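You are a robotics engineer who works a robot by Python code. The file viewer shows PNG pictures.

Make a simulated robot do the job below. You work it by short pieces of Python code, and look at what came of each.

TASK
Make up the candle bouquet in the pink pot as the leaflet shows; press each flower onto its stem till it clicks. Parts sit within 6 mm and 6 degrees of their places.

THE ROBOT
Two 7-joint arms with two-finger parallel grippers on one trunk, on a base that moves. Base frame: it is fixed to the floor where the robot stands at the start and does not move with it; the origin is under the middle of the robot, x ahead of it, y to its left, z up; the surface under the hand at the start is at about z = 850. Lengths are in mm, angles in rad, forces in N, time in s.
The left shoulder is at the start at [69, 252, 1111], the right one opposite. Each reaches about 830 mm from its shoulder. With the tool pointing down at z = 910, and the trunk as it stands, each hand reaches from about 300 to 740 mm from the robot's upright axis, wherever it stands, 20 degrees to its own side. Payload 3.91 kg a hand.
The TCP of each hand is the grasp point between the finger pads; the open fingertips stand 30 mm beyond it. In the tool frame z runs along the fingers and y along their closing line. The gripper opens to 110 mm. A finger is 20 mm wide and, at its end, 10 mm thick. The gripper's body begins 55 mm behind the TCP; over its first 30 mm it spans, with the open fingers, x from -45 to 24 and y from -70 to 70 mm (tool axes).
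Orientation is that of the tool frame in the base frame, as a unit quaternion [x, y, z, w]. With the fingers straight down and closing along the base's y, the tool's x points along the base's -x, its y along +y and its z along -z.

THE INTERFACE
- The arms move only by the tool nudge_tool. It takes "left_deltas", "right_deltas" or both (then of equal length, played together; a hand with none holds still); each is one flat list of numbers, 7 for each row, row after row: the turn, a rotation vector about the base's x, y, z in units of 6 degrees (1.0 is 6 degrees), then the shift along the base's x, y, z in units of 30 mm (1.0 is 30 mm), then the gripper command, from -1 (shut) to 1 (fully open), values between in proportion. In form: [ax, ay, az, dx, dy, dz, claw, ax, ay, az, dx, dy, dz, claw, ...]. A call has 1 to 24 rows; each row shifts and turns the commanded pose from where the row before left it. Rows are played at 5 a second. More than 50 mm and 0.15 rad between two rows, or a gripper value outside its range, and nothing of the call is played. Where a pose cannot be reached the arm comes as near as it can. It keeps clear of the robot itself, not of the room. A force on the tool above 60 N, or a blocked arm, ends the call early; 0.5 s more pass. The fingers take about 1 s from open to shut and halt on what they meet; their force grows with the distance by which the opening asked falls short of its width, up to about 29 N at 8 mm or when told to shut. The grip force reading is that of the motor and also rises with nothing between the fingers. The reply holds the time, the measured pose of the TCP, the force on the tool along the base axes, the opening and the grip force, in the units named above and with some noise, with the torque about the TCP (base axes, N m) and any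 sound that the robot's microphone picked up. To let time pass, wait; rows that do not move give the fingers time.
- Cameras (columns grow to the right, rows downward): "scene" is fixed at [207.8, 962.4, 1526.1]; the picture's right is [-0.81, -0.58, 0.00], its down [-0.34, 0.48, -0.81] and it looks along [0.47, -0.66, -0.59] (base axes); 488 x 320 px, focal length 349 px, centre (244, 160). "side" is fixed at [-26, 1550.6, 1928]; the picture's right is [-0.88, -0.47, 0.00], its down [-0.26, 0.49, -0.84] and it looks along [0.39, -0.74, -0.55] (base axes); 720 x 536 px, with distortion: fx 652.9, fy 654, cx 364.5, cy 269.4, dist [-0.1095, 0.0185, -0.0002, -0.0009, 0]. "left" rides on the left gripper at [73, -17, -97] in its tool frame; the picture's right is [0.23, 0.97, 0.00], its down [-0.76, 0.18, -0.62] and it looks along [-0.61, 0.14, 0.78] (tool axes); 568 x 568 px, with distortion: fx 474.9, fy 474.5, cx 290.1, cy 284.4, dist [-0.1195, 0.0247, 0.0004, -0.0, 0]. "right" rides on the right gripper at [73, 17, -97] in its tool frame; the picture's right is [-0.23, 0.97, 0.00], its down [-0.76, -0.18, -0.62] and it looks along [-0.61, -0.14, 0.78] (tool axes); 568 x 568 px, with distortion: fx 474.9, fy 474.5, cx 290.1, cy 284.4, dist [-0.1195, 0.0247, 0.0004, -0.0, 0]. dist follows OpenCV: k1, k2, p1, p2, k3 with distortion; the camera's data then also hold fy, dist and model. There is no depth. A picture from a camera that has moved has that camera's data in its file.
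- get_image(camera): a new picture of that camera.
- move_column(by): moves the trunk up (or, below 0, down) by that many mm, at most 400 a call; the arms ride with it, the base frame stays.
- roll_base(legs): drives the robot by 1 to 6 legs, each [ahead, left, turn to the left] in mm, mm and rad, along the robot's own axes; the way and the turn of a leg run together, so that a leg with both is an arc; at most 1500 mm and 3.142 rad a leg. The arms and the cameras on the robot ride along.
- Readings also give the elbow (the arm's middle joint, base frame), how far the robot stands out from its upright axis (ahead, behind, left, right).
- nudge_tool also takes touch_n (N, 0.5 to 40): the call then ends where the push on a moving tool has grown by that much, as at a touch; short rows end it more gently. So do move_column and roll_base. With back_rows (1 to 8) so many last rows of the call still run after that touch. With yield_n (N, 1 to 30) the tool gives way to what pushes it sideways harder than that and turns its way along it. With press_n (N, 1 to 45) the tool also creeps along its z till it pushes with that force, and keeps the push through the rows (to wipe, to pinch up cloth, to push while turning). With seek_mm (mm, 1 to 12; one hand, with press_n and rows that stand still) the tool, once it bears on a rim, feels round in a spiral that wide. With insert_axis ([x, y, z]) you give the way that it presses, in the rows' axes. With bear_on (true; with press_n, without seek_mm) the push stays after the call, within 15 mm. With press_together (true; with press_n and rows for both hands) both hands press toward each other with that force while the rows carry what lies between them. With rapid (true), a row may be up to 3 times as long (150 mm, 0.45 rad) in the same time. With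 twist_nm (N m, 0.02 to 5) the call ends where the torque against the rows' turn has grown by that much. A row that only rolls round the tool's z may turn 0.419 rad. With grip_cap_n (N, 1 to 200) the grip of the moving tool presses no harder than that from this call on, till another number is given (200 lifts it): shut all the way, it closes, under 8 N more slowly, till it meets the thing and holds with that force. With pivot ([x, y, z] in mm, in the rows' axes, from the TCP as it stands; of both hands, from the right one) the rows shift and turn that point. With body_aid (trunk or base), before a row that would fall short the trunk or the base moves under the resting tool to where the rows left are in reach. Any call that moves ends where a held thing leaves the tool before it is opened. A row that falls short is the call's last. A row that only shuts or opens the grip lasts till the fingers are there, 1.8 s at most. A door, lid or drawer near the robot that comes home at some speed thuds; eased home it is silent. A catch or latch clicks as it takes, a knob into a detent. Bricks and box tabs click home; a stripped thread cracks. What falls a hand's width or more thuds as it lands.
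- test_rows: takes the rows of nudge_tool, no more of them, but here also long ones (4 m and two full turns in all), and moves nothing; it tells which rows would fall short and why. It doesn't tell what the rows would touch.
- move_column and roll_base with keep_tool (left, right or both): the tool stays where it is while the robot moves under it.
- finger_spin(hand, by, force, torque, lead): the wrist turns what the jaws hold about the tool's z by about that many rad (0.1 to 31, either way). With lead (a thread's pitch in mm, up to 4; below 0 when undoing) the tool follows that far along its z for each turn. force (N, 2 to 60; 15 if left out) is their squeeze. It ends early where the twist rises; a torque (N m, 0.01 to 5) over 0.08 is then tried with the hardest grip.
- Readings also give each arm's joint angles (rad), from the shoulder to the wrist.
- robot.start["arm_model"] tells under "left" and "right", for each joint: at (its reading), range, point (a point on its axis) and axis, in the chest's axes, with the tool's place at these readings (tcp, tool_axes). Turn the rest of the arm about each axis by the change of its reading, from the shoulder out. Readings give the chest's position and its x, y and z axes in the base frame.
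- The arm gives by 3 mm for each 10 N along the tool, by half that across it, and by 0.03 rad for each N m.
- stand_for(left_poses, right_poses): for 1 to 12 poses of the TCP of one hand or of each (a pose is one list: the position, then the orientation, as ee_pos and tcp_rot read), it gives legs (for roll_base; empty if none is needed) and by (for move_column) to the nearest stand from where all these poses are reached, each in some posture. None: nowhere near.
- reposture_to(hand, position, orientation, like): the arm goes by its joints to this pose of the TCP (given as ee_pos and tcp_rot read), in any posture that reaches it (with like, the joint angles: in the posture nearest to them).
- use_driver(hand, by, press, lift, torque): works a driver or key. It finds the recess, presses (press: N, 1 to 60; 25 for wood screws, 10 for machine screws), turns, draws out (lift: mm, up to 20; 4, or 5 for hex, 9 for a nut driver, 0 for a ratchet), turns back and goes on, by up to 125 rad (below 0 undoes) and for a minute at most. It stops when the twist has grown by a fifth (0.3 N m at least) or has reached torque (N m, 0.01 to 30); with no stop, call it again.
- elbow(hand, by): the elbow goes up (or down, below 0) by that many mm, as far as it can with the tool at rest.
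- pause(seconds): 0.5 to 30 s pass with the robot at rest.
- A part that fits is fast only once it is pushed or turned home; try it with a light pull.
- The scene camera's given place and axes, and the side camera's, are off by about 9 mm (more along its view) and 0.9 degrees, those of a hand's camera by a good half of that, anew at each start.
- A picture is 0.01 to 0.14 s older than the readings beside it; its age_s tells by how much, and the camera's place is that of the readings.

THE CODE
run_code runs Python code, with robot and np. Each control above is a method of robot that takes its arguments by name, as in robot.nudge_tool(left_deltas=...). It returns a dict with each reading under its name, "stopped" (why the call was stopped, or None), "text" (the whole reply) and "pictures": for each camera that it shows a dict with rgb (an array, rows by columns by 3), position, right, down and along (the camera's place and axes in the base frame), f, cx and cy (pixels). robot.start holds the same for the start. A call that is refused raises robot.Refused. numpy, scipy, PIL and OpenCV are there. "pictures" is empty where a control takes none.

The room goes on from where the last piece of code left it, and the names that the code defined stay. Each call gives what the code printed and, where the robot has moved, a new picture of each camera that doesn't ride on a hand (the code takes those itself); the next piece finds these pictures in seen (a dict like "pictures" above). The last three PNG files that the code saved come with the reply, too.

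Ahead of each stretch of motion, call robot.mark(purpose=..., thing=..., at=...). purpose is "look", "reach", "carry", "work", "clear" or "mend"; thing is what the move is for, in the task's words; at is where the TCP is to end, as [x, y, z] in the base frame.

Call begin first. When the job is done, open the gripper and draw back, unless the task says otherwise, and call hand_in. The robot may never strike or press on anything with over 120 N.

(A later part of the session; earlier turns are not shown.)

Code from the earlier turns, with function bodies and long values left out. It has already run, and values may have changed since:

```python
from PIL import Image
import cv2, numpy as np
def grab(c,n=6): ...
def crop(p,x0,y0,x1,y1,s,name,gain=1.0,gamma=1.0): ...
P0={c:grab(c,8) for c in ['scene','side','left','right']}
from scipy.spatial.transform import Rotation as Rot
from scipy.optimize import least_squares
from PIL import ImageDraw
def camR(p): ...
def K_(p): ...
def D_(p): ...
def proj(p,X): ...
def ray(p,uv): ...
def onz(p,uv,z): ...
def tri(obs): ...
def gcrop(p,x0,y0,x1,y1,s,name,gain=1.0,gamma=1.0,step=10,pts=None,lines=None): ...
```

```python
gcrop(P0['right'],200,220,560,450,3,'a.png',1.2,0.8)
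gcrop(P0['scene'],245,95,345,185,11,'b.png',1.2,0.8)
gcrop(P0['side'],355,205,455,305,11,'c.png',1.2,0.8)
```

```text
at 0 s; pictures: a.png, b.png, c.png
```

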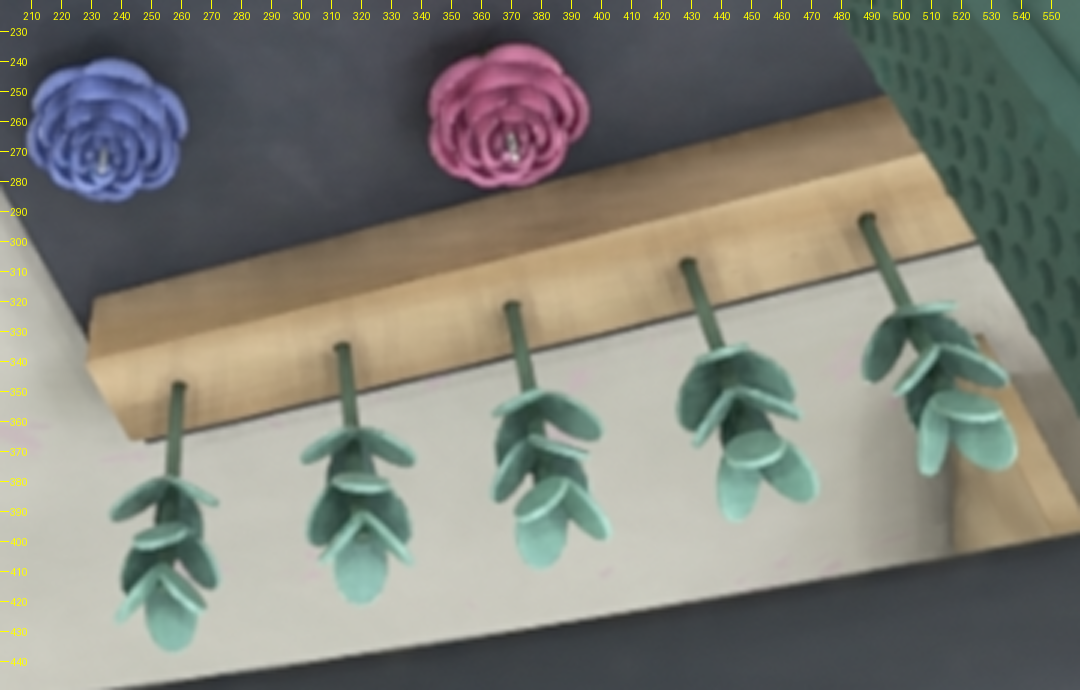

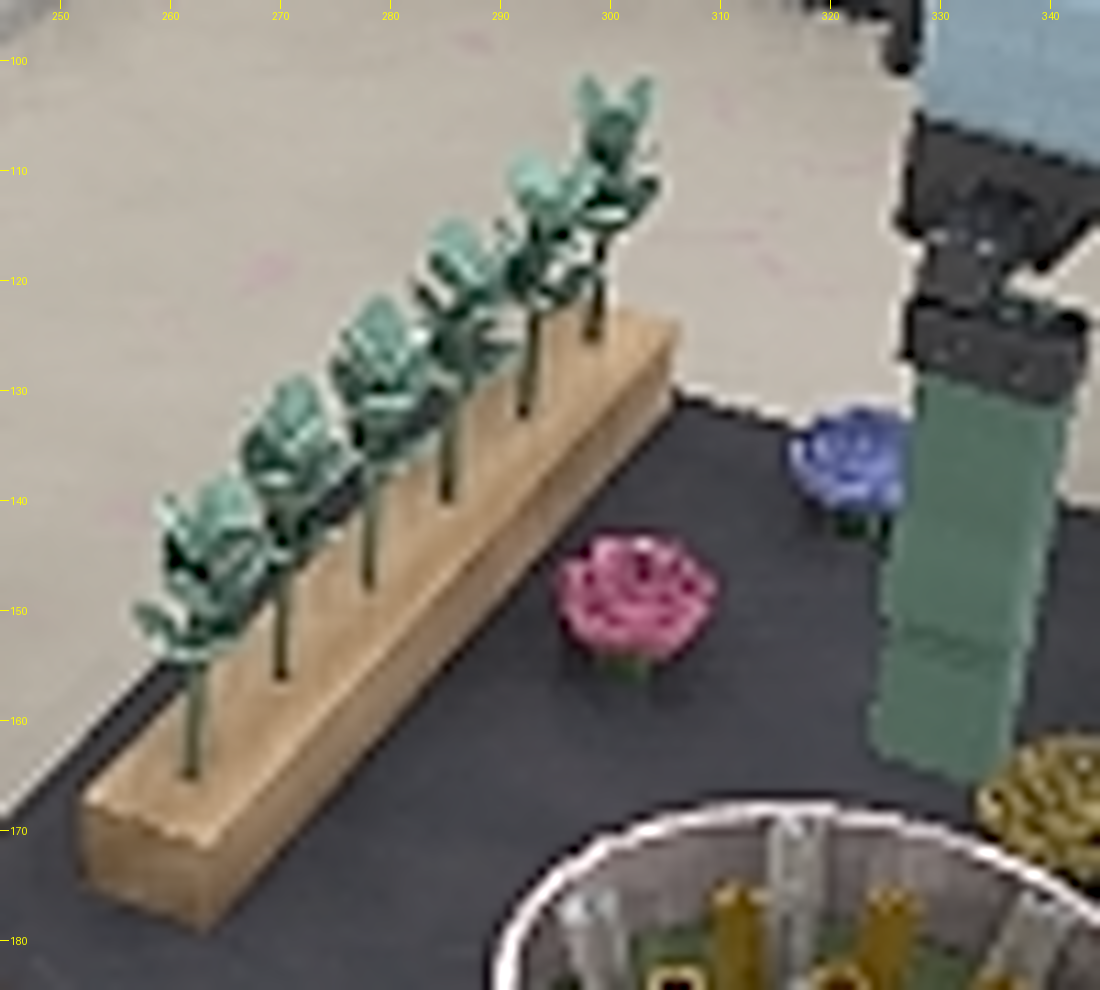

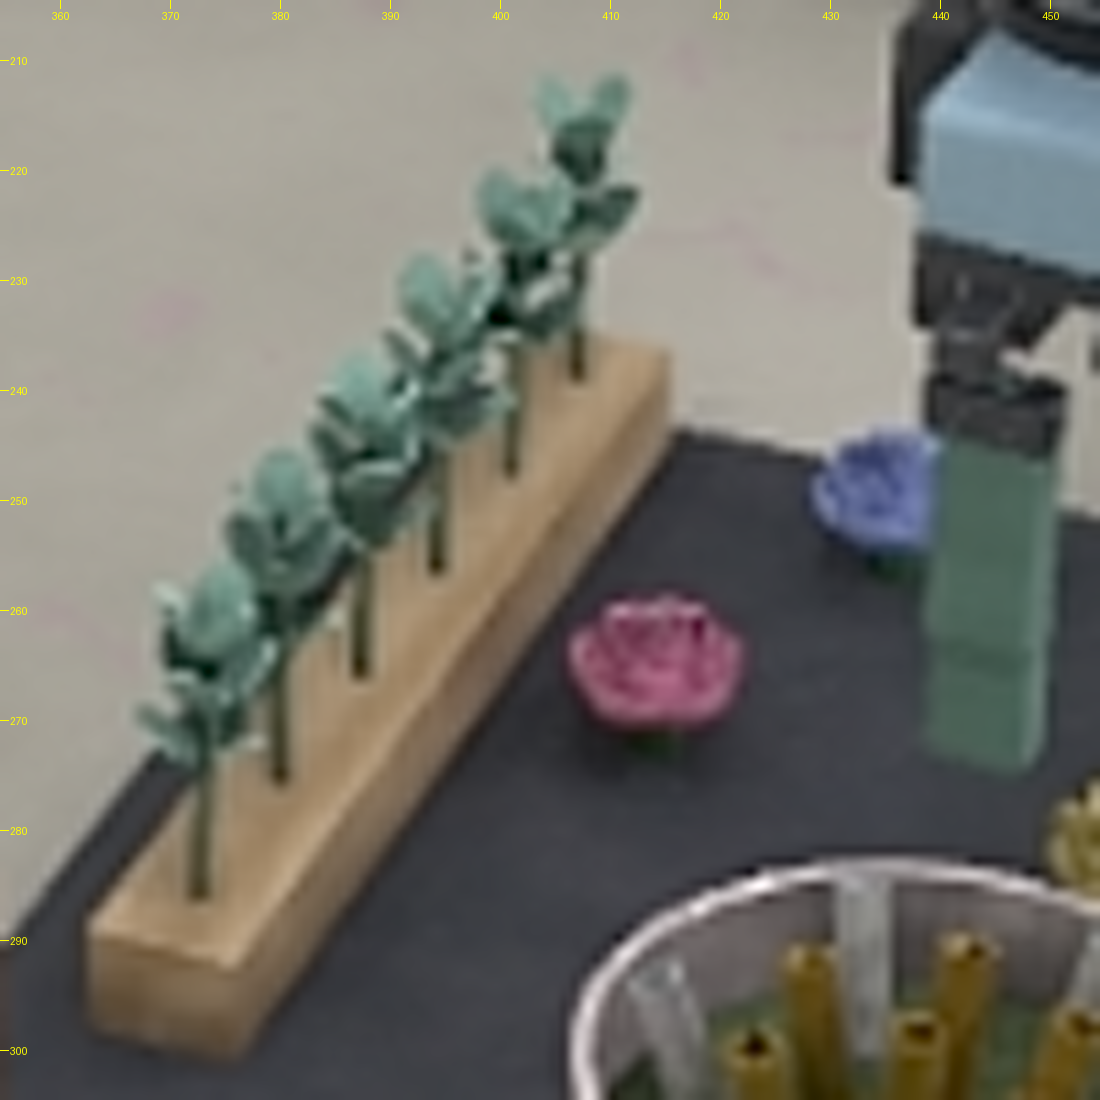

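```python
def U(x0,y0,s): return lambda X,Y:(x0+(X+0.5)/s-0.5,y0+(Y+0.5)/s-0.5)
VIEWS={c+'0':(c,P0[c]) for c in P0}
OBS=[]
def add(v,f,d,w=1.0):
    for k,q in d.items(): OBS.append((v,k,np.array(f(*q)),w))
add('left0',U(0,0,5),dict(T0=(501,631),TA=(623,415),TB=(351,387),TC=(248,602),TE=(644,847),TF=(763,657),Ta=(474,172),Tb=(108,371),Tc=(176,786),Te=(876,860),Tf=(881,452)),2)
add('scene0',U(280,160,14),dict(T0=(578,343),TA=(716,470),TB=(790,356),TC=(648,236),TD=(450,230),TE=(369,342),TF=(501,467),Ta=(914,474),Tb=(840,238),Tc=(525,140),Td=(260,242),Te=(297,463),Tf=(636,592)),2)
add('side0',U(398,275,14),dict(T0=(568,330),TA=(709,441),TB=(775,322),TC=(632,224),TD=(428,238),TE=(359,350),TF=(498,457),Ta=(904,426),Te=(297,472),Tf=(642,559),Td=(232,262)),2)
add('left0',U(165,230,4),dict(b0=(133,265),b1=(294,282),b2=(452,299),b3=(610,316),b4=(763,331),b5=(912,346),b6=(1058,361),t0=(84,506),t1=(256,622),t2=(447,637),t3=(635,654),t5=(973,587),t6=(1135,598),r1=(57,200),r2=(1142,314),r3=(1099,411),r4=(57,309),r1b=(78,134),r2b=(1117,249)))
add('scene0',U(150,155,9),dict(b0=(806,308),b1=(729,394),b2=(646,481),b3=(557,577),b4=(462,677),b5=(361,784),b6=(250,902),t0=(801,80),t1=(719,76),t2=(629,157),t3=(533,250),t4=(421,256),t5=(328,541),t6=(210,657),r1=(893,295),r2=(268,990),r3=(139,925),r2b=(276,1068),m1=(17,988)))
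add('side0',U(275,275,9),dict(b0=(708,341),b1=(645,425),b2=(578,516),b3=(511,611),b4=(439,708),b5=(364,809),b6=(287,916),t0=(704,88),t1=(638,81),t2=(569,167),t3=(497,259),t4=(421,262),t5=(350,546),t6=(267,648),r1=(801,317),r2=(321,984),r3=(184,940),r2b=(326,1070),m1=(46,1032)))
add('right0',U(200,220,3),dict(s0=(179,388),s1=(342,349),s2=(512,308),s3=(688,265),s4=(867,220),q1=(87,363),q1b=(94,298),q2=(132,439)))
add('scene0',U(245,95,11),dict(s0=(592,338),s1=(523,414),s2=(446,498),s3=(367,586),s4=(281,677),s5=(190,774),q1=(680,328),q3=(202,843),q3b=(206,935),q4=(79,797)))
add('side0',U(355,205,11),dict(s0=(577,377),s1=(511,473),s2=(437,570),s3=(359,674),s4=(279,779),s5=(198,895),q1=(672,352),q3=(235,966),q3b=(238,1062),q4=(88,922)))
add('left0',U(0,0,2),dict(q3=(203,538),q4=(208,597),q3b=(216,510)),0.3)
add('right0',U(0,0,2),dict(m2=(103,13)))
add('scene0',U(150,90,5),dict(m2=(1211,326)))
add('side0',U(280,200,5),dict(m2=(1159,323)))
CAL={c:np.zeros(6) for c in ['scene','side','left','right']}
def fix(p,c,cal=None):
    v=(CAL if cal is None else cal)[c]; R=camR(p); q=dict(p)
    R2=R@Rot.from_rotvec(v[3:]).as_matrix()
    q['position']=np.array(p['position'])+R@v[:3]; q['right'],q['down'],q['along']=R2.T
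    return q
PT={}
EXTRA=[]
def bundle(verbose=True):
    global CAL,PT
    cnt={}
    for v,k,uv,w in OBS: cnt.setdefault(k,[]).append((v,uv))
    names=[k for k in cnt if len(cnt[k])>1]
    X0=[tri([(fix(VIEWS[v][1],VIEWS[v][0]),uv) for v,uv in cnt[k]])[0] for k in names]
    cams=list(CAL); idx={k:i for i,k in enumerate(names)}
    hv=[v for v in VIEWS if VIEWS[v][0] in('left','right')]
    byv={v:[(idx[k],uv,w) for vv,k,uv,w in OBS if vv==v and k in idx] for v in VIEWS}
    def unpack(x):
        cal={c:x[6*i:6*i+6]*[1,1,1,.001,.001,.001] for i,c in enumerate(cams)}
        e={v:x[24+6*i:30+6*i]*[1,1,1,.001,.001,.001] for i,v in enumerate(hv)}
        return cal,e,x[24+6*len(hv):].reshape(-1,3)
    def res(x,det=False):
        cal,e,X=unpack(x); r=[]; D={}
        for v,L in byv.items():
            if not L: continue
            c,p=VIEWS[v]; q=fix(p,c,cal)
            if v in e: q=fix(q,v,e)
            d=proj(q,X[[l[0] for l in L]])-np.array([l[1] for l in L])
            D[v]=d
            r.append((d*np.array([l[2] for l in L])[:,None]/0.5).ravel())
        if det: return D
        for c in cams:
            s=(6,0.010) if c in('scene','side') else (3,0.006)
            r.append(cal[c]/np.array([s[0]]*3+[s[1]]*3))
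        for v in hv: r.append(e[v]/np.array([.3,.3,.3,.001,.001,.001]))
        pts={k:X[i] for k,i in idx.items()}
        for f in EXTRA: r.append(np.atleast_1d(f(pts,cal)))
        return np.concatenate(r)
    x0=np.concatenate([np.concatenate([CAL[c]*[1,1,1,1000,1000,1000] for c in cams]),np.zeros(6*len(hv)),np.ravel(X0)])
    s=least_squares(res,x0,loss='soft_l1',f_scale=2)
    CAL,e,X=unpack(s.x); PT={k:X[i] for k,i in idx.items()}
    if verbose:
        for c in cams: print(c,CAL[c][:3],np.degrees(CAL[c][3:]))
        D=res(s.x,True)
        for v in D:
            print(v,'rms',np.sqrt((D[v]**2).mean()).round(2),[(names[byv[v][i][0]],D[v][i].round(1)) for i in range(len(D[v])) if np.abs(D[v][i]).max()>1.0])
bundle()
for k in PT: print(k,PT[k])
```

```text
scene [ 5.73 -0.57 -3.27] [-0.   -0.04 -0.56]
side [-3.45  5.5   0.94] [ 0.02 -0.09 -0.28]
left [-1.65  2.2  -1.6 ] [-0.27 -0.04  0.13]
right [ 0.82 -1.48  1.31] [0.16 0.09 0.16]
scene0 rms 0.15 []
side0 rms 0.13 []
left0 rms 0.34 [('q3', array([-0.5,  2.1])), ('q4', array([-0.3,  1.1]))]
right0 rms 0.04 []
T0 [443.83 280.37 953.23]
TA [408.92 296.77 951.45]
TB [412.22 258.04 951.57]
TC [447.46 241.56 951.56]
TE [475.21 302.65 952.46]
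TF [440.69 318.93 951.49]
Ta [380.2  274.79 950.24]
Tb [415.82 223.59 953.38]
Tc [480.34 228.07 951.34]
Te [470.98 338.33 950.09]
Tf [407.21 333.07 950.09]
TD [481.93 254.97 945.26]
Td [508.62 283.27 948.2 ]
b0 [642.32 367.28 895.38]
b1 [638.28 411.36 895.34]
b2 [634.93 455.07 894.78]
b3 [630.92 499.37 894.77]
b4 [627.2  543.08 894.32]
b5 [623.49 586.68 894.01]
b6 [619.8  630.72 893.62]
t0 [642.28 368.74 984.19]
t1 [ 638.16  412.53 1014.03]
t2 [ 634.35  456.09 1013.41]
t3 [ 630.81  499.98 1013.04]
t5 [623.33 587.47 982.93]
t6 [619.92 630.93 981.95]
r1 [624.42 344.89 895.14]
r2 [598.04 647.38 893.07]
r3 [636.9  651.66 893.16]
r2b [598.45 647.92 863.35]
t4 [ 625.09  545.64 1044.  ]
m1 [671.22 667.99 859.89]
s0 [677.17 -37.55 897.1 ]
s1 [671.77  17.5  897.21]
s2 [667.5   72.3  896.39]
s3 [662.96 127.31 895.82]
s4 [658.05 182.02 895.6 ]
q1 [659.47 -63.21 896.83]
s5 [659.24 226.15 886.78]
q3 [630.81 261.66 896.23]
q3b [629.98 260.75 866.59]
q4 [670.33 264.22 897.16]
m2 [356.72 -96.74 868.94]
at 0 s; pictures: none, as the robot has not moved
```

```python
def lev(pts,cal):
    r=[]
    for grp in (['b0','b1','b2','b3','b4','b5','b6','r1','r2','r3','s0','s1','s2','s3','s4','q1','q3'],['r2b','q3b','m1','m2']):
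        z=np.array([pts[k][2] for k in grp]); r+=list((z-z.mean())/(0.7 if len(grp)>5 else 1.2))
    return np.array(r)
EXTRA=[lev]
bundle()
for k in PT: print(k,PT[k])
f=U(40,30,6); cs=[f(32,408),f(850,65),f(1135,632),f(515,1140)]
f=U(175,150,6); cd=[f(45,503),f(628,56),f(955,632),f(477,1172)]
sc=fix(P0['scene'],'scene'); sd=fix(P0['side'],'side')
for a,b in zip(cs,cd): print(tri([(sc,np.array(a)),(sd,np.array(b))]))
outs=[]
for p,c in ((P0['scene'],cs),(P0['side'],cd)):
    H=cv2.getPerspectiveTransform(np.float32(c),np.float32([[0,0],[1260,0],[1260,890],[0,890]]))
    outs.append(cv2.warpPerspective(p['fl'],H,(1260,890),flags=cv2.INTER_CUBIC))
Image.fromarray(np.clip(outs[0]*1.3,0,255).astype(np.uint8)).save('a.png')
Image.fromarray(np.clip(outs[1]*1.3,0,255).astype(np.uint8)).save('b.png')
```

```text
scene [ 6.15 -1.75 -4.04] [-0.12 -0.13 -0.34]
side [-2.2   2.57  0.67] [-0.11 -0.15 -0.06]
left [-1.37  2.14 -1.63] [-0.37  0.1   0.32]
right [ 1.12 -1.9   2.26] [0.24 0.19 0.27]
scene0 rms 0.15 []
side0 rms 0.15 []
left0 rms 0.34 [('q3', array([-0.9,  2. ])), ('q4', array([-0.3,  1.2]))]
right0 rms 0.06 []
T0 [444.16 281.68 952.04]
TA [409.2  298.15 950.24]
TB [412.5  259.29 950.11]
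TC [447.78 242.76 950.15]
TE [475.55 304.03 951.51]
TF [441.03 320.35 950.51]
Ta [380.43 276.11 948.8 ]
Tb [416.07 224.72 951.77]
Tc [480.67 229.26 949.98]
Te [471.34 339.8  949.33]
Tf [407.51 334.56 949.09]
TD [482.23 256.28 944.05]
Td [508.85 284.79 947.36]
b0 [642.94 368.82 894.87]
b1 [639.01 412.95 894.92]
b2 [635.49 456.74 894.84]
b3 [631.59 501.09 894.9 ]
b4 [627.79 544.84 894.83]
b5 [624.07 588.45 894.8 ]
b6 [620.35 632.5  894.73]
t0 [642.57 369.95 984.07]
t1 [ 638.45  413.66 1014.13]
t2 [ 634.66  457.25 1013.71]
t3 [ 631.16  501.17 1013.53]
t5 [623.79 588.85 983.78]
t6 [620.41 632.34 982.99]
r1 [624.82 346.48 894.78]
r2 [598.45 649.14 894.52]
r3 [637.35 653.39 894.6 ]
r2b [599.04 649.87 864.51]
t4 [ 625.14  547.01 1044.84]
m1 [669.81 671.76 864.45]
s0 [677.73 -36.72 894.86]
s1 [672.51  18.39 894.94]
s2 [667.86  73.36 894.78]
s3 [663.13 128.41 894.66]
s4 [658.23 183.13 894.64]
q1 [659.79 -62.3  894.77]
s5 [659.17 228.4  886.63]
q3 [631.58 262.6  894.83]
q3b [630.98 261.58 864.87]
q4 [670.67 265.71 896.58]
m2 [356.7  -96.7  864.84]
(array([ 886.14,  679.38, 1225.19]), [array([ 0. , -0.3]), array([-0. ,  0.3])])
(array([ 919.63,  262.84, 1227.32]), [array([ 0., -0.]), array([-0.,  0.])])
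(array([769.26, 249.64, 966.45]), [array([ 0. , -0.3]), array([0. , 0.3])])
(array([732.44, 669.16, 970.22]), [array([-0.1, -0.2]), array([0.1, 0.2])])
at 0 s; pictures: a.png, b.png
```

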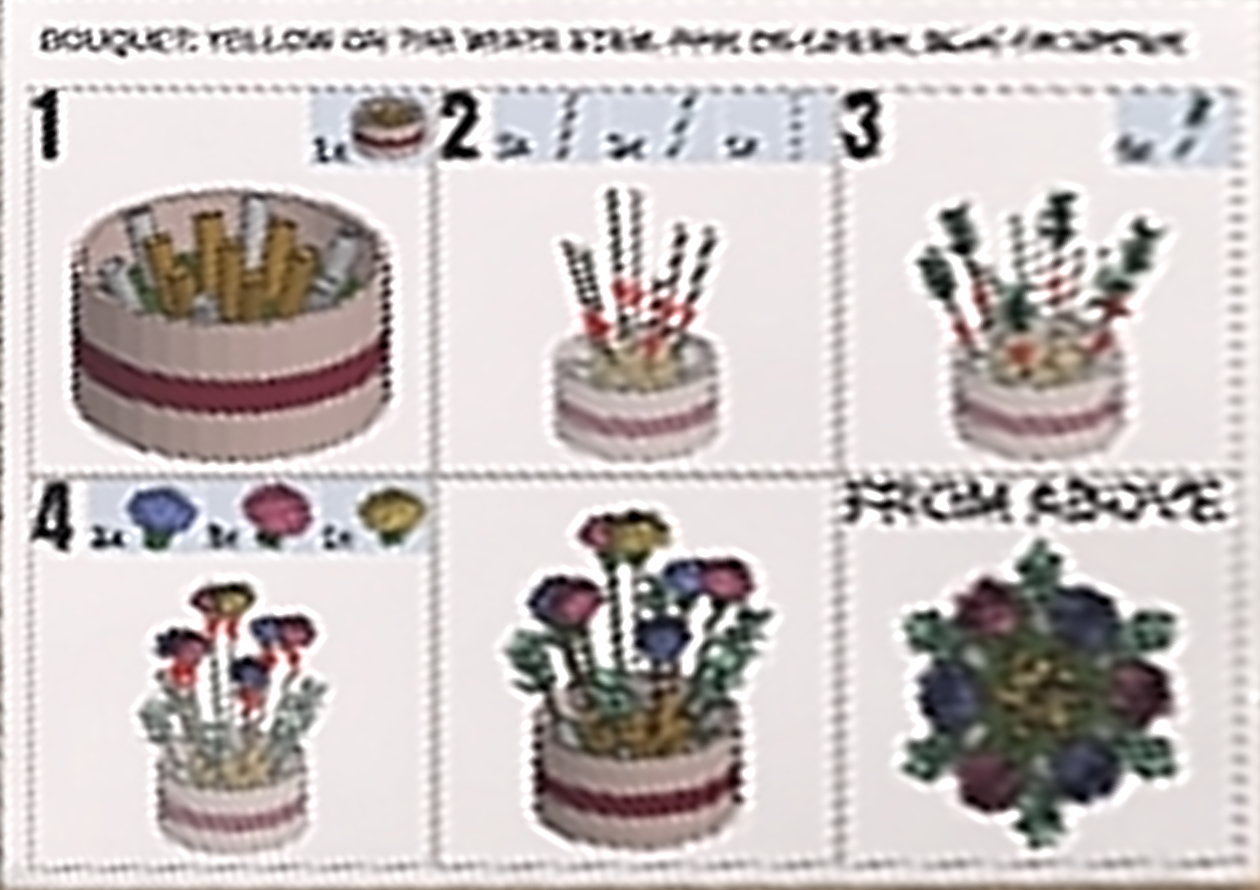

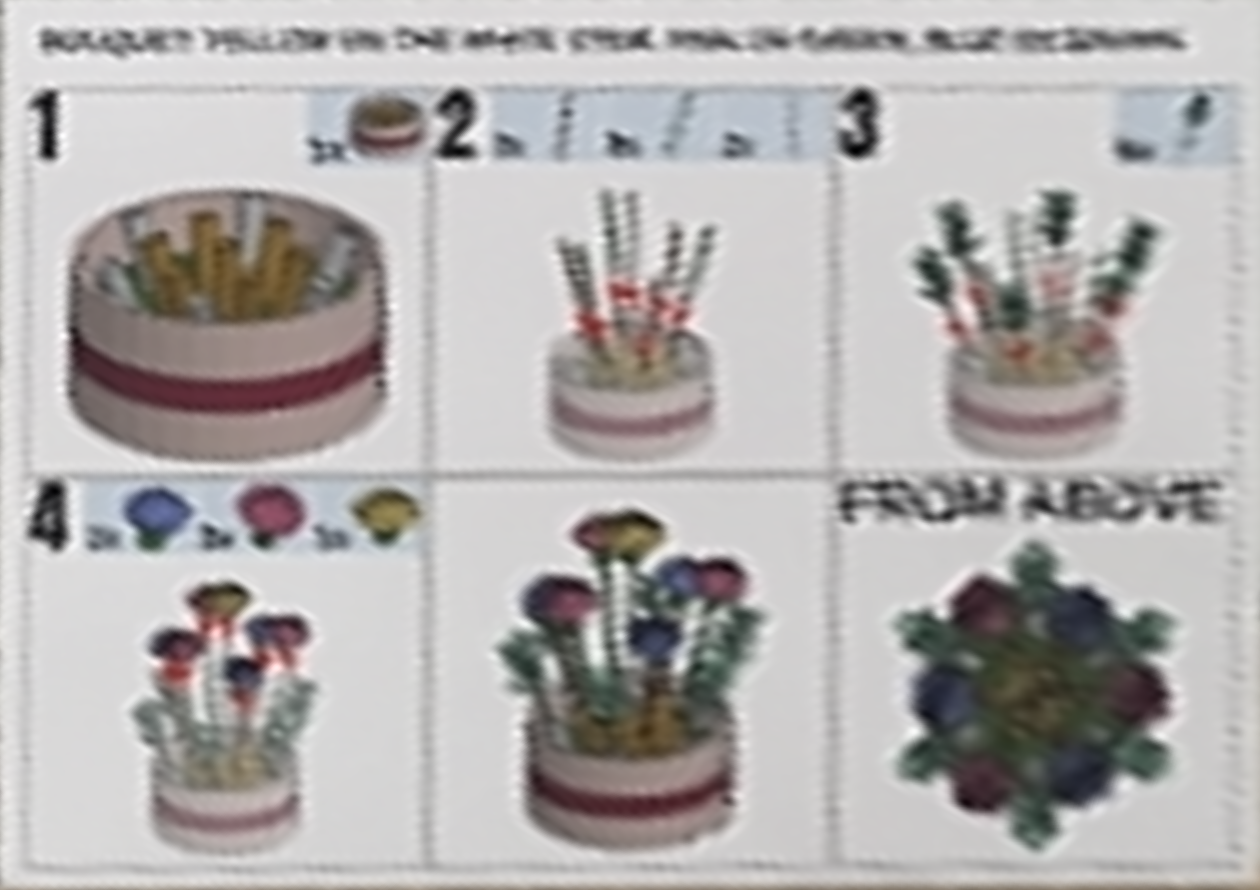

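```python
AZ={'TA':150,'TB':210,'TC':270,'TD':330,'TE':30,'TF':90,'Ta':180,'Tb':240,'Tc':300,'Td':0,'Te':60,'Tf':120}
def tube(m,k):
    cx,cy,yaw,z0,ra,za,ta,rc,zc,tc=m[:10]
    if k=='T0': return np.array([cx,cy,z0]),np.array([0,0,1.])
    a=np.radians(AZ[k]+yaw); r,z,t=(ra,za,ta) if k[1].isupper() else (rc,zc,tc); t=np.radians(t)
    return np.array([cx+r*np.cos(a),cy+r*np.sin(a),z]),np.array([np.sin(t)*np.cos(a),np.sin(t)*np.sin(a),np.cos(t)])
f=U(0,0,5)
BASE=[('left0',k,np.array(f(*q))) for k,q in dict(TB=(480,382),TC=(408,523),TE=(671,690),TF=(752,558),T0=(581,540),TA=(655,392),Tb=(290,360),Tc=(338,655),Te=(845,715),Ta=(563,232),Tf=(843,415)).items()]
def V(v): return fix(VIEWS[v][1],VIEWS[v][0])
def potres(m):
    r=[]
    for v,k,uv,w in OBS:
        if k[0]=='T': r+=list((proj(V(v),tube(m,k)[0])[0]-uv)*w)
    for v,k,uv in BASE:
        p,a=tube(m,k); r+=list((proj(V(v),p+a*(m[10]-p[2])/a[2])[0]-uv)*0.7)
    return np.array(r)
s=least_squares(potres,[444,281,5,952,39,950,15,64,949,22,905],loss='soft_l1'); POT=s.x; print(POT,np.sqrt((s.fun**2).mean()))
def circ(c,a,r,n=24):
    u=np.cross(a,[1,0,0.01]);u/=np.linalg.norm(u);v=np.cross(a,u);t=np.linspace(0,2*np.pi,n+1)[:,None]
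    return c+r*(np.cos(t)*u+np.sin(t)*v)
L=[]
for k in ['T0']+list(AZ):
    p,a=tube(POT,k); b=p+a*(POT[10]-p[2])/a[2]
    L+=[proj(V('left0'),circ(p,a,7)),proj(V('left0'),circ(b,a,7))]
gcrop(P0['left'],0,0,240,220,5,'a.png',1.2,0.8,lines=L)
gcrop(P0['left'],255,70,490,290,5,'b.png',1.2,0.8)
gcrop(P0['right'],195,30,420,300,4,'c.png',1.2,0.8)
```

```text
[444.15 281.64   4.85 951.96  38.8  950.62  15.33  64.22 949.25  21.4  911.73] 0.3941598907604495
at 0 s; pictures: a.png, b.png, c.png
```

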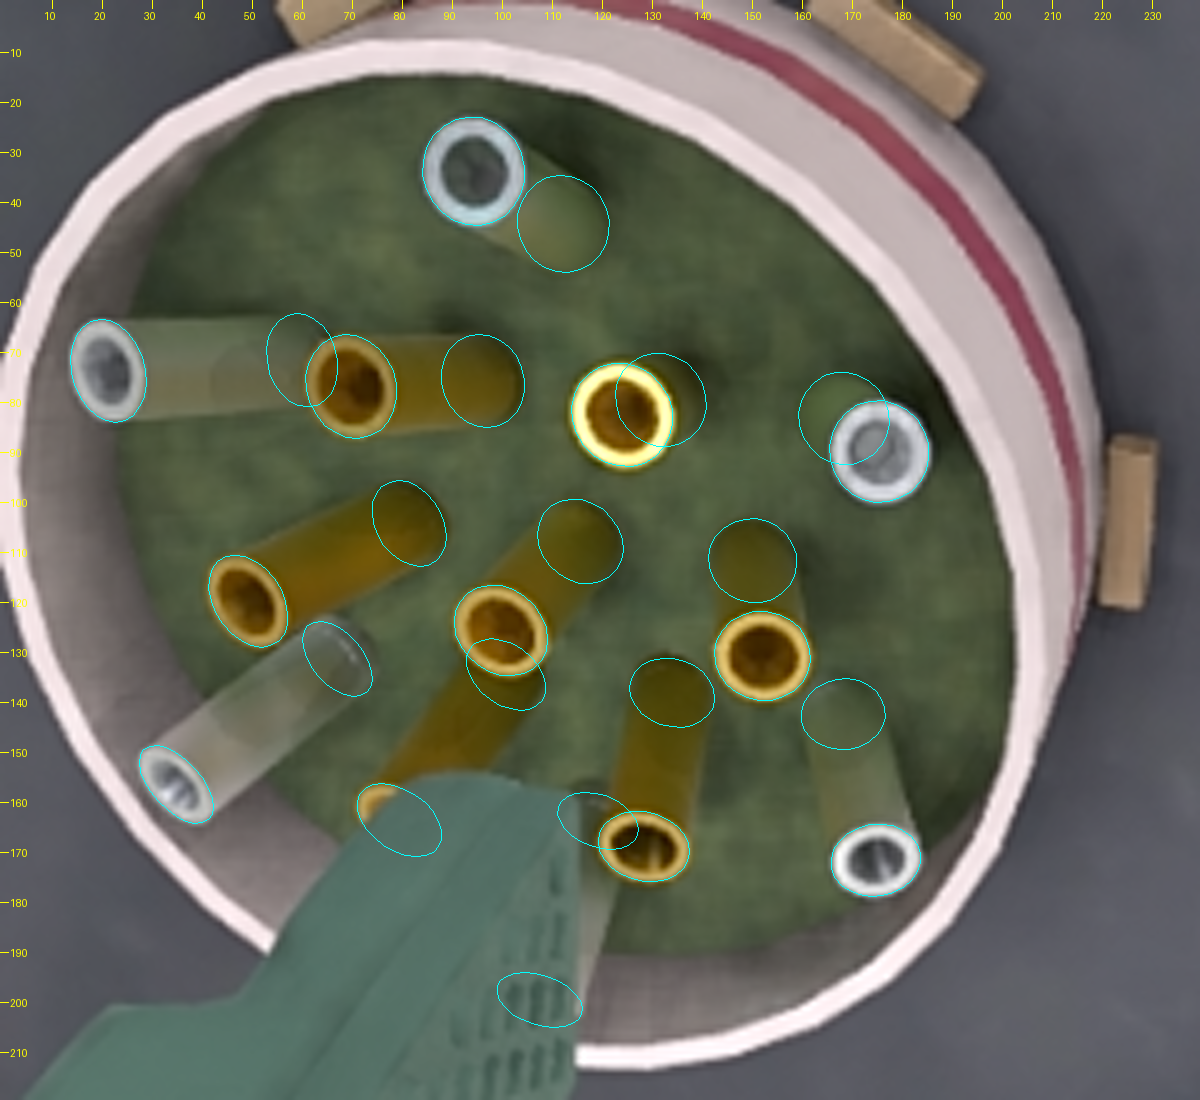

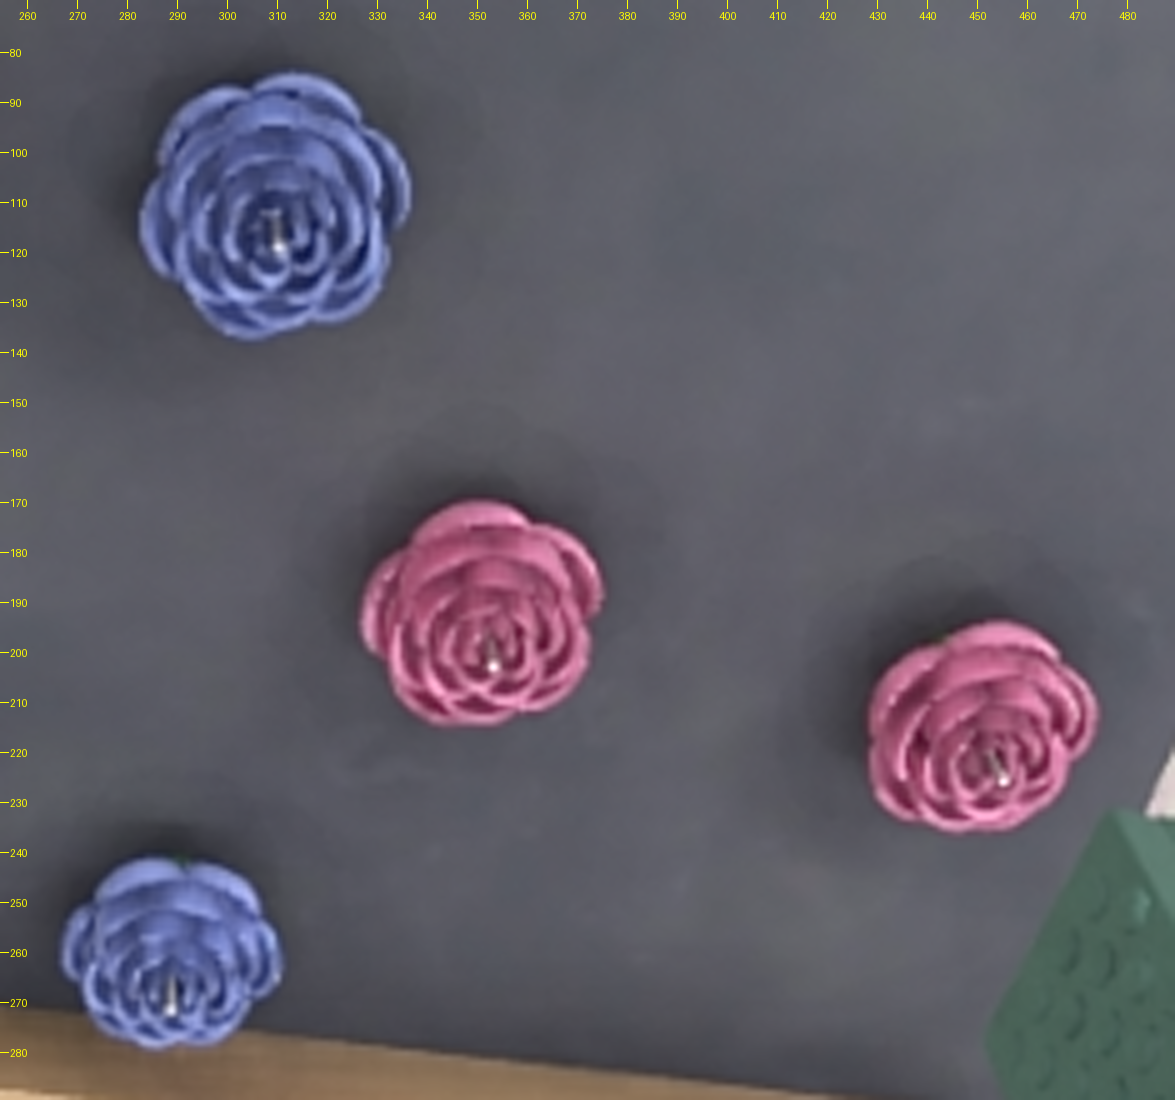

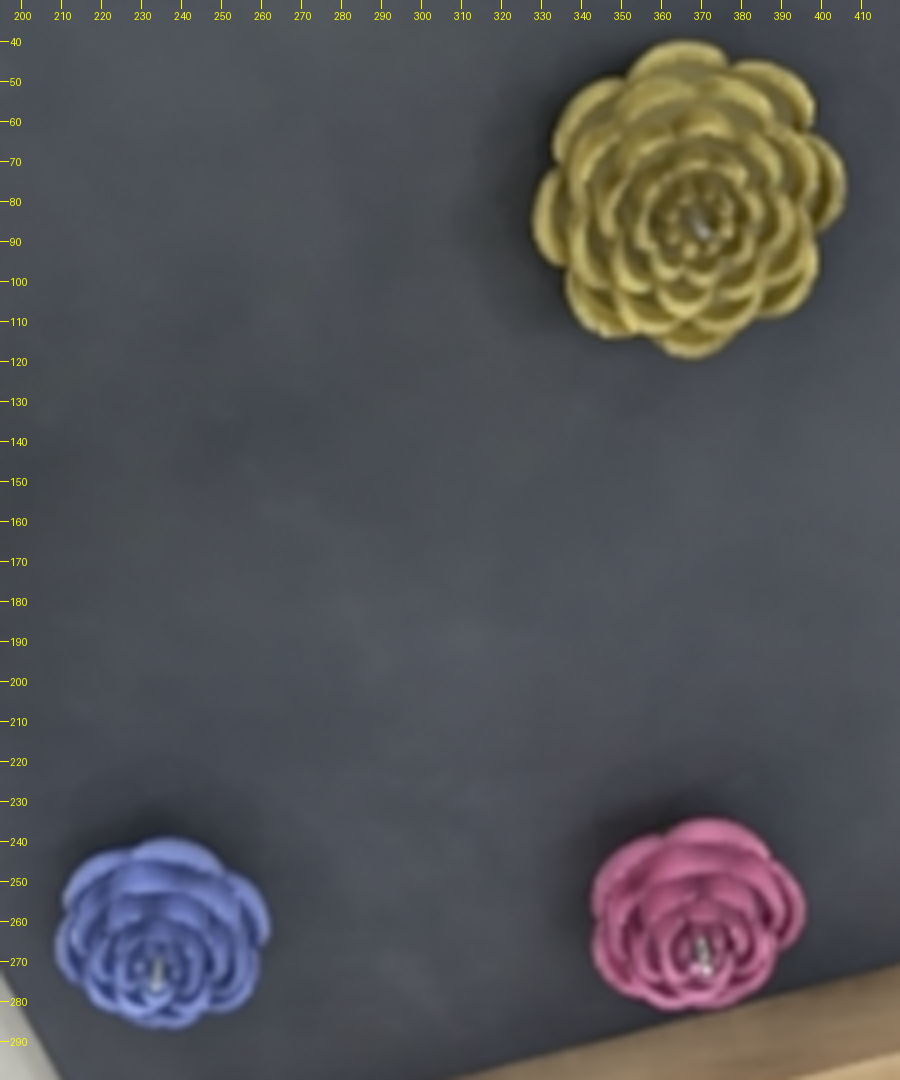

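```python
R0=Rot.from_quat([0,1,0,0])
def ori(axis=(0,0,1),yaw=0):
    a=np.array(axis,float);a/=np.linalg.norm(a); c=np.cross([0,0,1],a); n=np.linalg.norm(c)
    T=Rot.from_rotvec(c/n*np.arctan2(n,a[2])) if n>1e-9 else Rot.identity()
    return T*Rot.from_euler('z',yaw,degrees=True)*R0
def pose(p,R): return [float(x) for x in p]+[float(x) for x in R.as_quat()]
lf=V('left0'); rt=V('right0')
f=U(255,70,5); g=U(195,30,4)
WK={'B1':(lf,f(279,246)),'P1':(lf,f(493,665)),'P2':(lf,f(1003,779)),'B2':(lf,f(171,1010)),'Y':(rt,g(704,231)),'B3':(rt,g(157,985)),'P3':(rt,g(705,968))}
for k,(p,uv) in WK.items(): print(k,onz(p,np.array(uv),905))
f2=U(150,155,9); f3=U(275,275,9)
print(tri([(lf,np.array(WK['B2'][1])),(V('scene0'),np.array(f2(806,524))),(V('side0'),np.array(f3(764,535)))]))
print(tri([(lf,np.array(WK['P2'][1])),(V('scene0'),np.array(f2(754,1035))),(V('side0'),np.array(f3(801,968)))]))
Lp=[pose(PT['t0']+[0,0,50],ori(yaw=5)),pose(PT['t6']+[0,0,50],ori(yaw=5)),pose(PT['t4']+[0,0,50],ori(yaw=5)),pose(PT['t1']+[0,0,50],ori(yaw=5))]
for k in ['TA','TB','TC','TD','TE','TF']:
    p,a=tube(POT,k); Lp.append(pose(p+a*155,ori(a,5)))
Rp=[pose([678,-37,1040],ori(yaw=5)),pose([654,238,1040],ori(yaw=5))]
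for k in ['Ta','Tb','Tc','Td','Te','Tf']:
    p,a=tube(POT,k); Rp.append(pose(p+a*130,ori(a,5)))
print(robot.stand_for(left_poses=Lp))
print(robot.stand_for(right_poses=Rp))
print(robot.stand_for(left_poses=Lp,right_poses=Rp))
print(robot.start['text'])
```

```text
B1 [421.89 438.43 905.  ]
P1 [489.23 496.62 905.  ]
P2 [489.78 600.57 905.  ]
B2 [580.58 456.78 905.  ]
Y [452.67 100.55 905.  ]
B3 [578.95 -30.6  905.  ]
P3 [601.08  80.82 905.  ]
(array([577.29, 455.95, 909.88]), [array([-0.1,  0.3]), array([0.2, 0.2]), array([-0.1, -0.1])])
(array([488.33, 598.75, 907.9 ]), [array([-0.2, -0. ]), array([-0.3,  0.4]), array([ 0.2, -0.3])])
{'stopped': None, 'text': 'legs: [[0.0, 75.0, 0.0], [0.0, 0.0, -0.262]]\nby: 0.0', 'legs': [[0.0, 75.0, 0.0], [0.0, 0.0, -0.262]], 'by': 0.0, 'pictures': {}}
{'stopped': None, 'text': 'legs: [[0.0, 150.0, 0.0], [0.0, 0.0, 1.047]]\nby: -100.0', 'legs': [[0.0, 150.0, 0.0], [0.0, 0.0, 1.047]], 'by': -100.0, 'pictures': {}}
{'stopped': None, 'text': 'legs: None\nby: None', 'legs': None, 'by': None, 'pictures': {}}
time: 0.0
left_ee_pos: [366.2, 408.2, 1190.6]
left_tcp_rot: [0.0, 1.0, 0.0, 0.0]
left_wrist_force: [-0.3, -0.5, -0.2]
left_moment: [0.05, -0.03, -0.02]
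left_grip_width: 109.9
left_finger_force: 0.1
left_joint angles: [0.546, 2.155, 0.4, 1.868, 2.271, -1.756, 0.475]
left_elbow: [89.1, 521.2, 1307.1]
right_ee_pos: [429.4, 49.7, 1125.1]
right_tcp_rot: [0.0, 1.0, 0.0, 0.0]
right_wrist_force: [0.3, 0.6, 0.9]
right_moment: [-0.03, -0.01, 0.0]
right_grip_width: 109.9
right_finger_force: 0.1
right_joint angles: [2.361, 0.045, -1.281, 1.487, 1.841, -1.885, 1.527]
right_elbow: [387.6, -238.2, 1215.0]
trunk travel left (down, up): [-375.0, 139.0]
robot x, y, heading: [-1.4, 2.1, -0.004]
stands out: [480.0, 300.0, 603.0, 316.0]
chest position: [51.0, -0.7, 1120.6]
chest axes: [[0.8749, 0.0, -0.4843], [0.0, 1.0, 0.0], [0.4843, 0.0, 0.8749]]
at 0 s; pictures: scene, side
```

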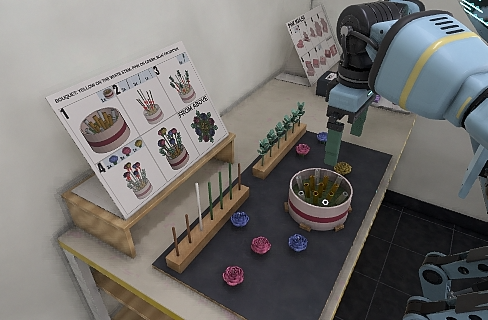

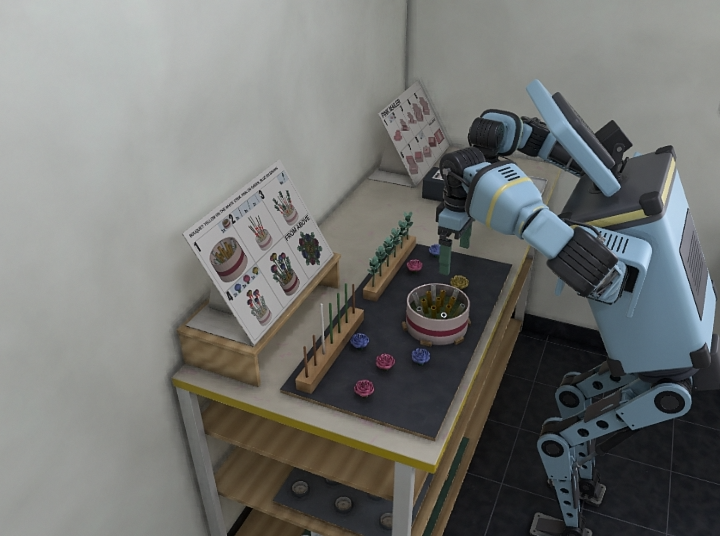

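```python
gcrop(P0['side'],400,330,720,536,4,'a.png',1.6,0.7,step=20)
gcrop(P0['scene'],320,120,488,320,6,'b.png',1.6,0.7,step=20)
AM=robot.start['arm_model']
def fk(h,q,full=False):
    m=AM[h]; R=np.eye(3); t=np.zeros(3); ax=[];pt=[]
    for i in range(7):
        a=R@np.array(m['axis'][i]); a/=np.linalg.norm(a); p=R@np.array(m['point'][i])+t; ax.append(a);pt.append(p)
        Ri=Rot.from_rotvec(a*(q[i]-m['at'][i])).as_matrix(); R=Ri@R; t=Ri@(t-p)+p
    P=R@np.array(m['tcp'])+t; Rt=R@np.array(m['tool_axes']).T
    return (P,Rt,np.array(ax),np.array(pt)) if full else (P,Rt)
Cp=np.array(robot.start['chest position']); Ca=np.array(robot.start['chest axes']).T
for h in ['left','right']:
    P,Rt,ax,pt=fk(h,AM[h]['at'],True); print(Cp+Ca@P); print(Cp+pt@Ca.T)
    print(np.linalg.norm(pt[3]-pt[1]),np.linalg.norm(pt[5]-pt[3]),np.linalg.norm(P-pt[5]))
```

```text
[ 364.41  406.7  1191.02]
[[  68.5   181.3  1110.91]
 [  68.5   251.3  1110.91]
 [  66.29  334.5  1165.97]
 [  88.25  522.4  1305.38]
 [ 181.56  500.3  1342.42]
 [ 364.19  406.7  1381.  ]
 [ 364.25  406.7  1325.98]]
334.2168607356607 308.6252906033464 189.97381398498055
[ 428.35   49.1  1125.23]
[[  68.5  -182.7  1110.91]
 [  68.5  -252.7  1110.91]
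 [ 164.25 -257.2  1138.95]
 [ 386.41 -238.9  1212.79]
 [ 419.33 -149.3  1250.8 ]
 [ 428.12   49.2  1315.2 ]
 [ 428.19   49.2  1260.19]]
334.1219687479409 308.59238487039823 189.97384030439557
at 0 s; pictures: a.png, b.png
```

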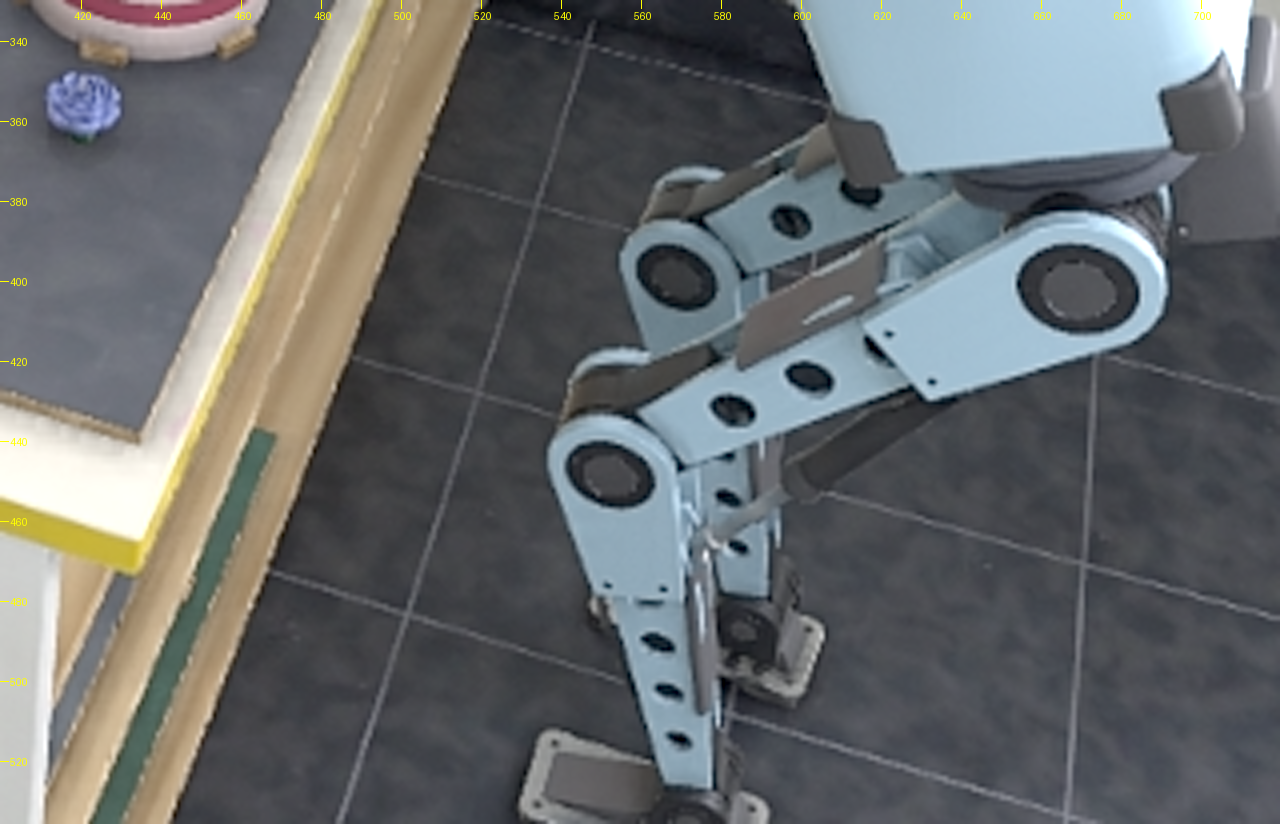

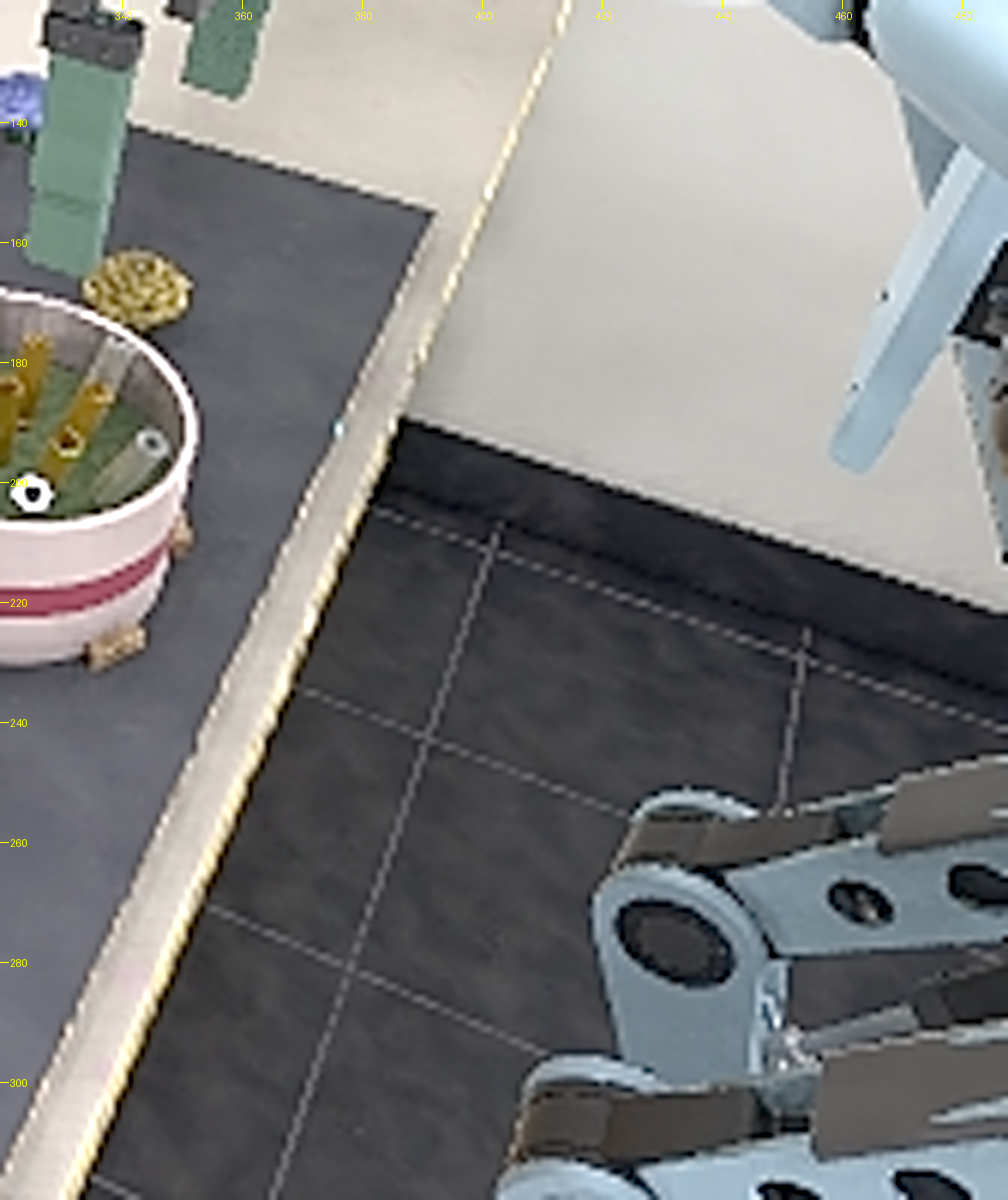

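```python
sc=V('scene0'); sd=V('side0')
fs=U(400,330,4); fc=U(320,120,6)
print('knee',tri([(sd,np.array(fs(675,277))),(sc,np.array(fc(675,941)))]))
print('toe',onz(sd,np.array(fs(520,800)),20),onz(sd,np.array(fs(540,735)),20))
for q in [(140,540),(350,10)]: print('edge',onz(sd,np.array(fs(*q)),859))
for q in [(75,1190),(565,10)]: print('edge',onz(sc,np.array(fc(*q)),859))
print('chest low corner', [onz(sd,np.array(fs(830,120)),z) for z in (800,850,900)])
def ik(h,P,Rt,q0,it=60):
    rg=np.array(AM[h]['range']); q=np.array(q0,float)
    for i in range(it):
        p,R,ax,pt=fk(h,q,True)
        e=np.r_[(P-p)/200,Rot.from_matrix(Rt@R.T).as_rotvec()]
        if np.linalg.norm(e)<2e-3: return q,True
        J=np.r_[np.cross(ax,p-pt).T/200,ax.T]
        dq=J.T@np.linalg.solve(J@J.T+0.003*np.eye(6),e)
        dq*=min(1,0.4/np.abs(dq).max()); q=np.clip(q+dq,rg[:,0],rg[:,1])
    return q,False
def wristd(h,P,R,base,dz=0):
    Rb=Rot.from_euler('z',base[2],degrees=True); sh=np.array([base[0],base[1],0])+Rb.apply([68.5,252 if h=='left' else -252,1111+dz])
    return np.linalg.norm(np.array(P)-190*R.apply([0,0,1])-sh)
SP=[pose([678-4.8*i,-37+55*i,1040],ori(yaw=5)) for i in (0,5)]
for base in [(0,0,0),(0,150,0),(60,150,0),(60,260,5),(60,100,-10),(80,0,0),(80,60,-5)]:
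    print(base)
    for nm,h,L in [('Lstem','left',Lp),('Rsprig','right',Rp),('Lsprig','left',Rp)]:
        print('  ',nm,[int(wristd(h,p[:3],Rot.from_quat(p[3:]),base)) for p in L])
```

```text
knee (array([101.29, -62.24, 453.61]), [array([ 0.5, -0.4]), array([-0.5,  0.3])])
toe [101.6  143.03  20.  ] [105.39  72.2   20.  ]
edge [267.26 702.33 859.  ]
edge [317.25 239.04 859.  ]
edge [279.52 544.57 859.  ]
edge [ 358.27 -386.63  859.  ]
chest low corner [array([ 15.29, 128.32, 800.  ]), array([ 13.53, 191.58, 850.  ]), array([ 11.76, 254.85, 900.  ])]
(0, 0, 0)
   Lstem [596, 679, 653, 609, 321, 322, 434, 523, 522, 433]
   Rsprig [657, 772, 570, 494, 629, 793, 842, 747]
   Lsprig [684, 597, 238, 354, 512, 574, 510, 352]
(0, 150, 0)
   Lstem [585, 608, 600, 587, 317, 374, 491, 551, 514, 403]
   Rsprig [624, 687, 438, 395, 550, 697, 723, 613]
   Lsprig [760, 619, 274, 434, 566, 582, 474, 305]
(60, 150, 0)
   Lstem [527, 554, 545, 529, 270, 333, 445, 498, 458, 350]
   Rsprig [565, 637, 415, 351, 499, 650, 687, 588]
   Lsprig [713, 563, 235, 395, 516, 524, 417, 253]
(60, 260, 5)
   Lstem [567, 538, 548, 560, 332, 423, 533, 567, 503, 384]
   Rsprig [543, 563, 307, 276, 436, 568, 584, 476]
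   Lsprig [804, 626, 325, 495, 600, 579, 442, 284]
(60, 100, -10)
   Lstem [485, 549, 529, 494, 231, 271, 379, 440, 417, 322]
   Rsprig [618, 705, 482, 419, 565, 721, 759, 658]
   Lsprig [640, 506, 178, 323, 448, 474, 390, 236]
(80, 0, 0)
   Lstem [520, 616, 586, 535, 261, 259, 365, 448, 449, 368]
   Rsprig [583, 713, 548, 450, 571, 739, 802, 721]
   Lsprig [614, 519, 179, 290, 438, 497, 441, 295]
(80, 60, -5)
   Lstem [490, 567, 543, 501, 234, 259, 366, 435, 420, 331]
   Rsprig [586, 694, 502, 419, 552, 714, 766, 676]
   Lsprig [623, 502, 169, 304, 436, 474, 401, 251]
at 0 s; pictures: none, as the robot has not moved
```

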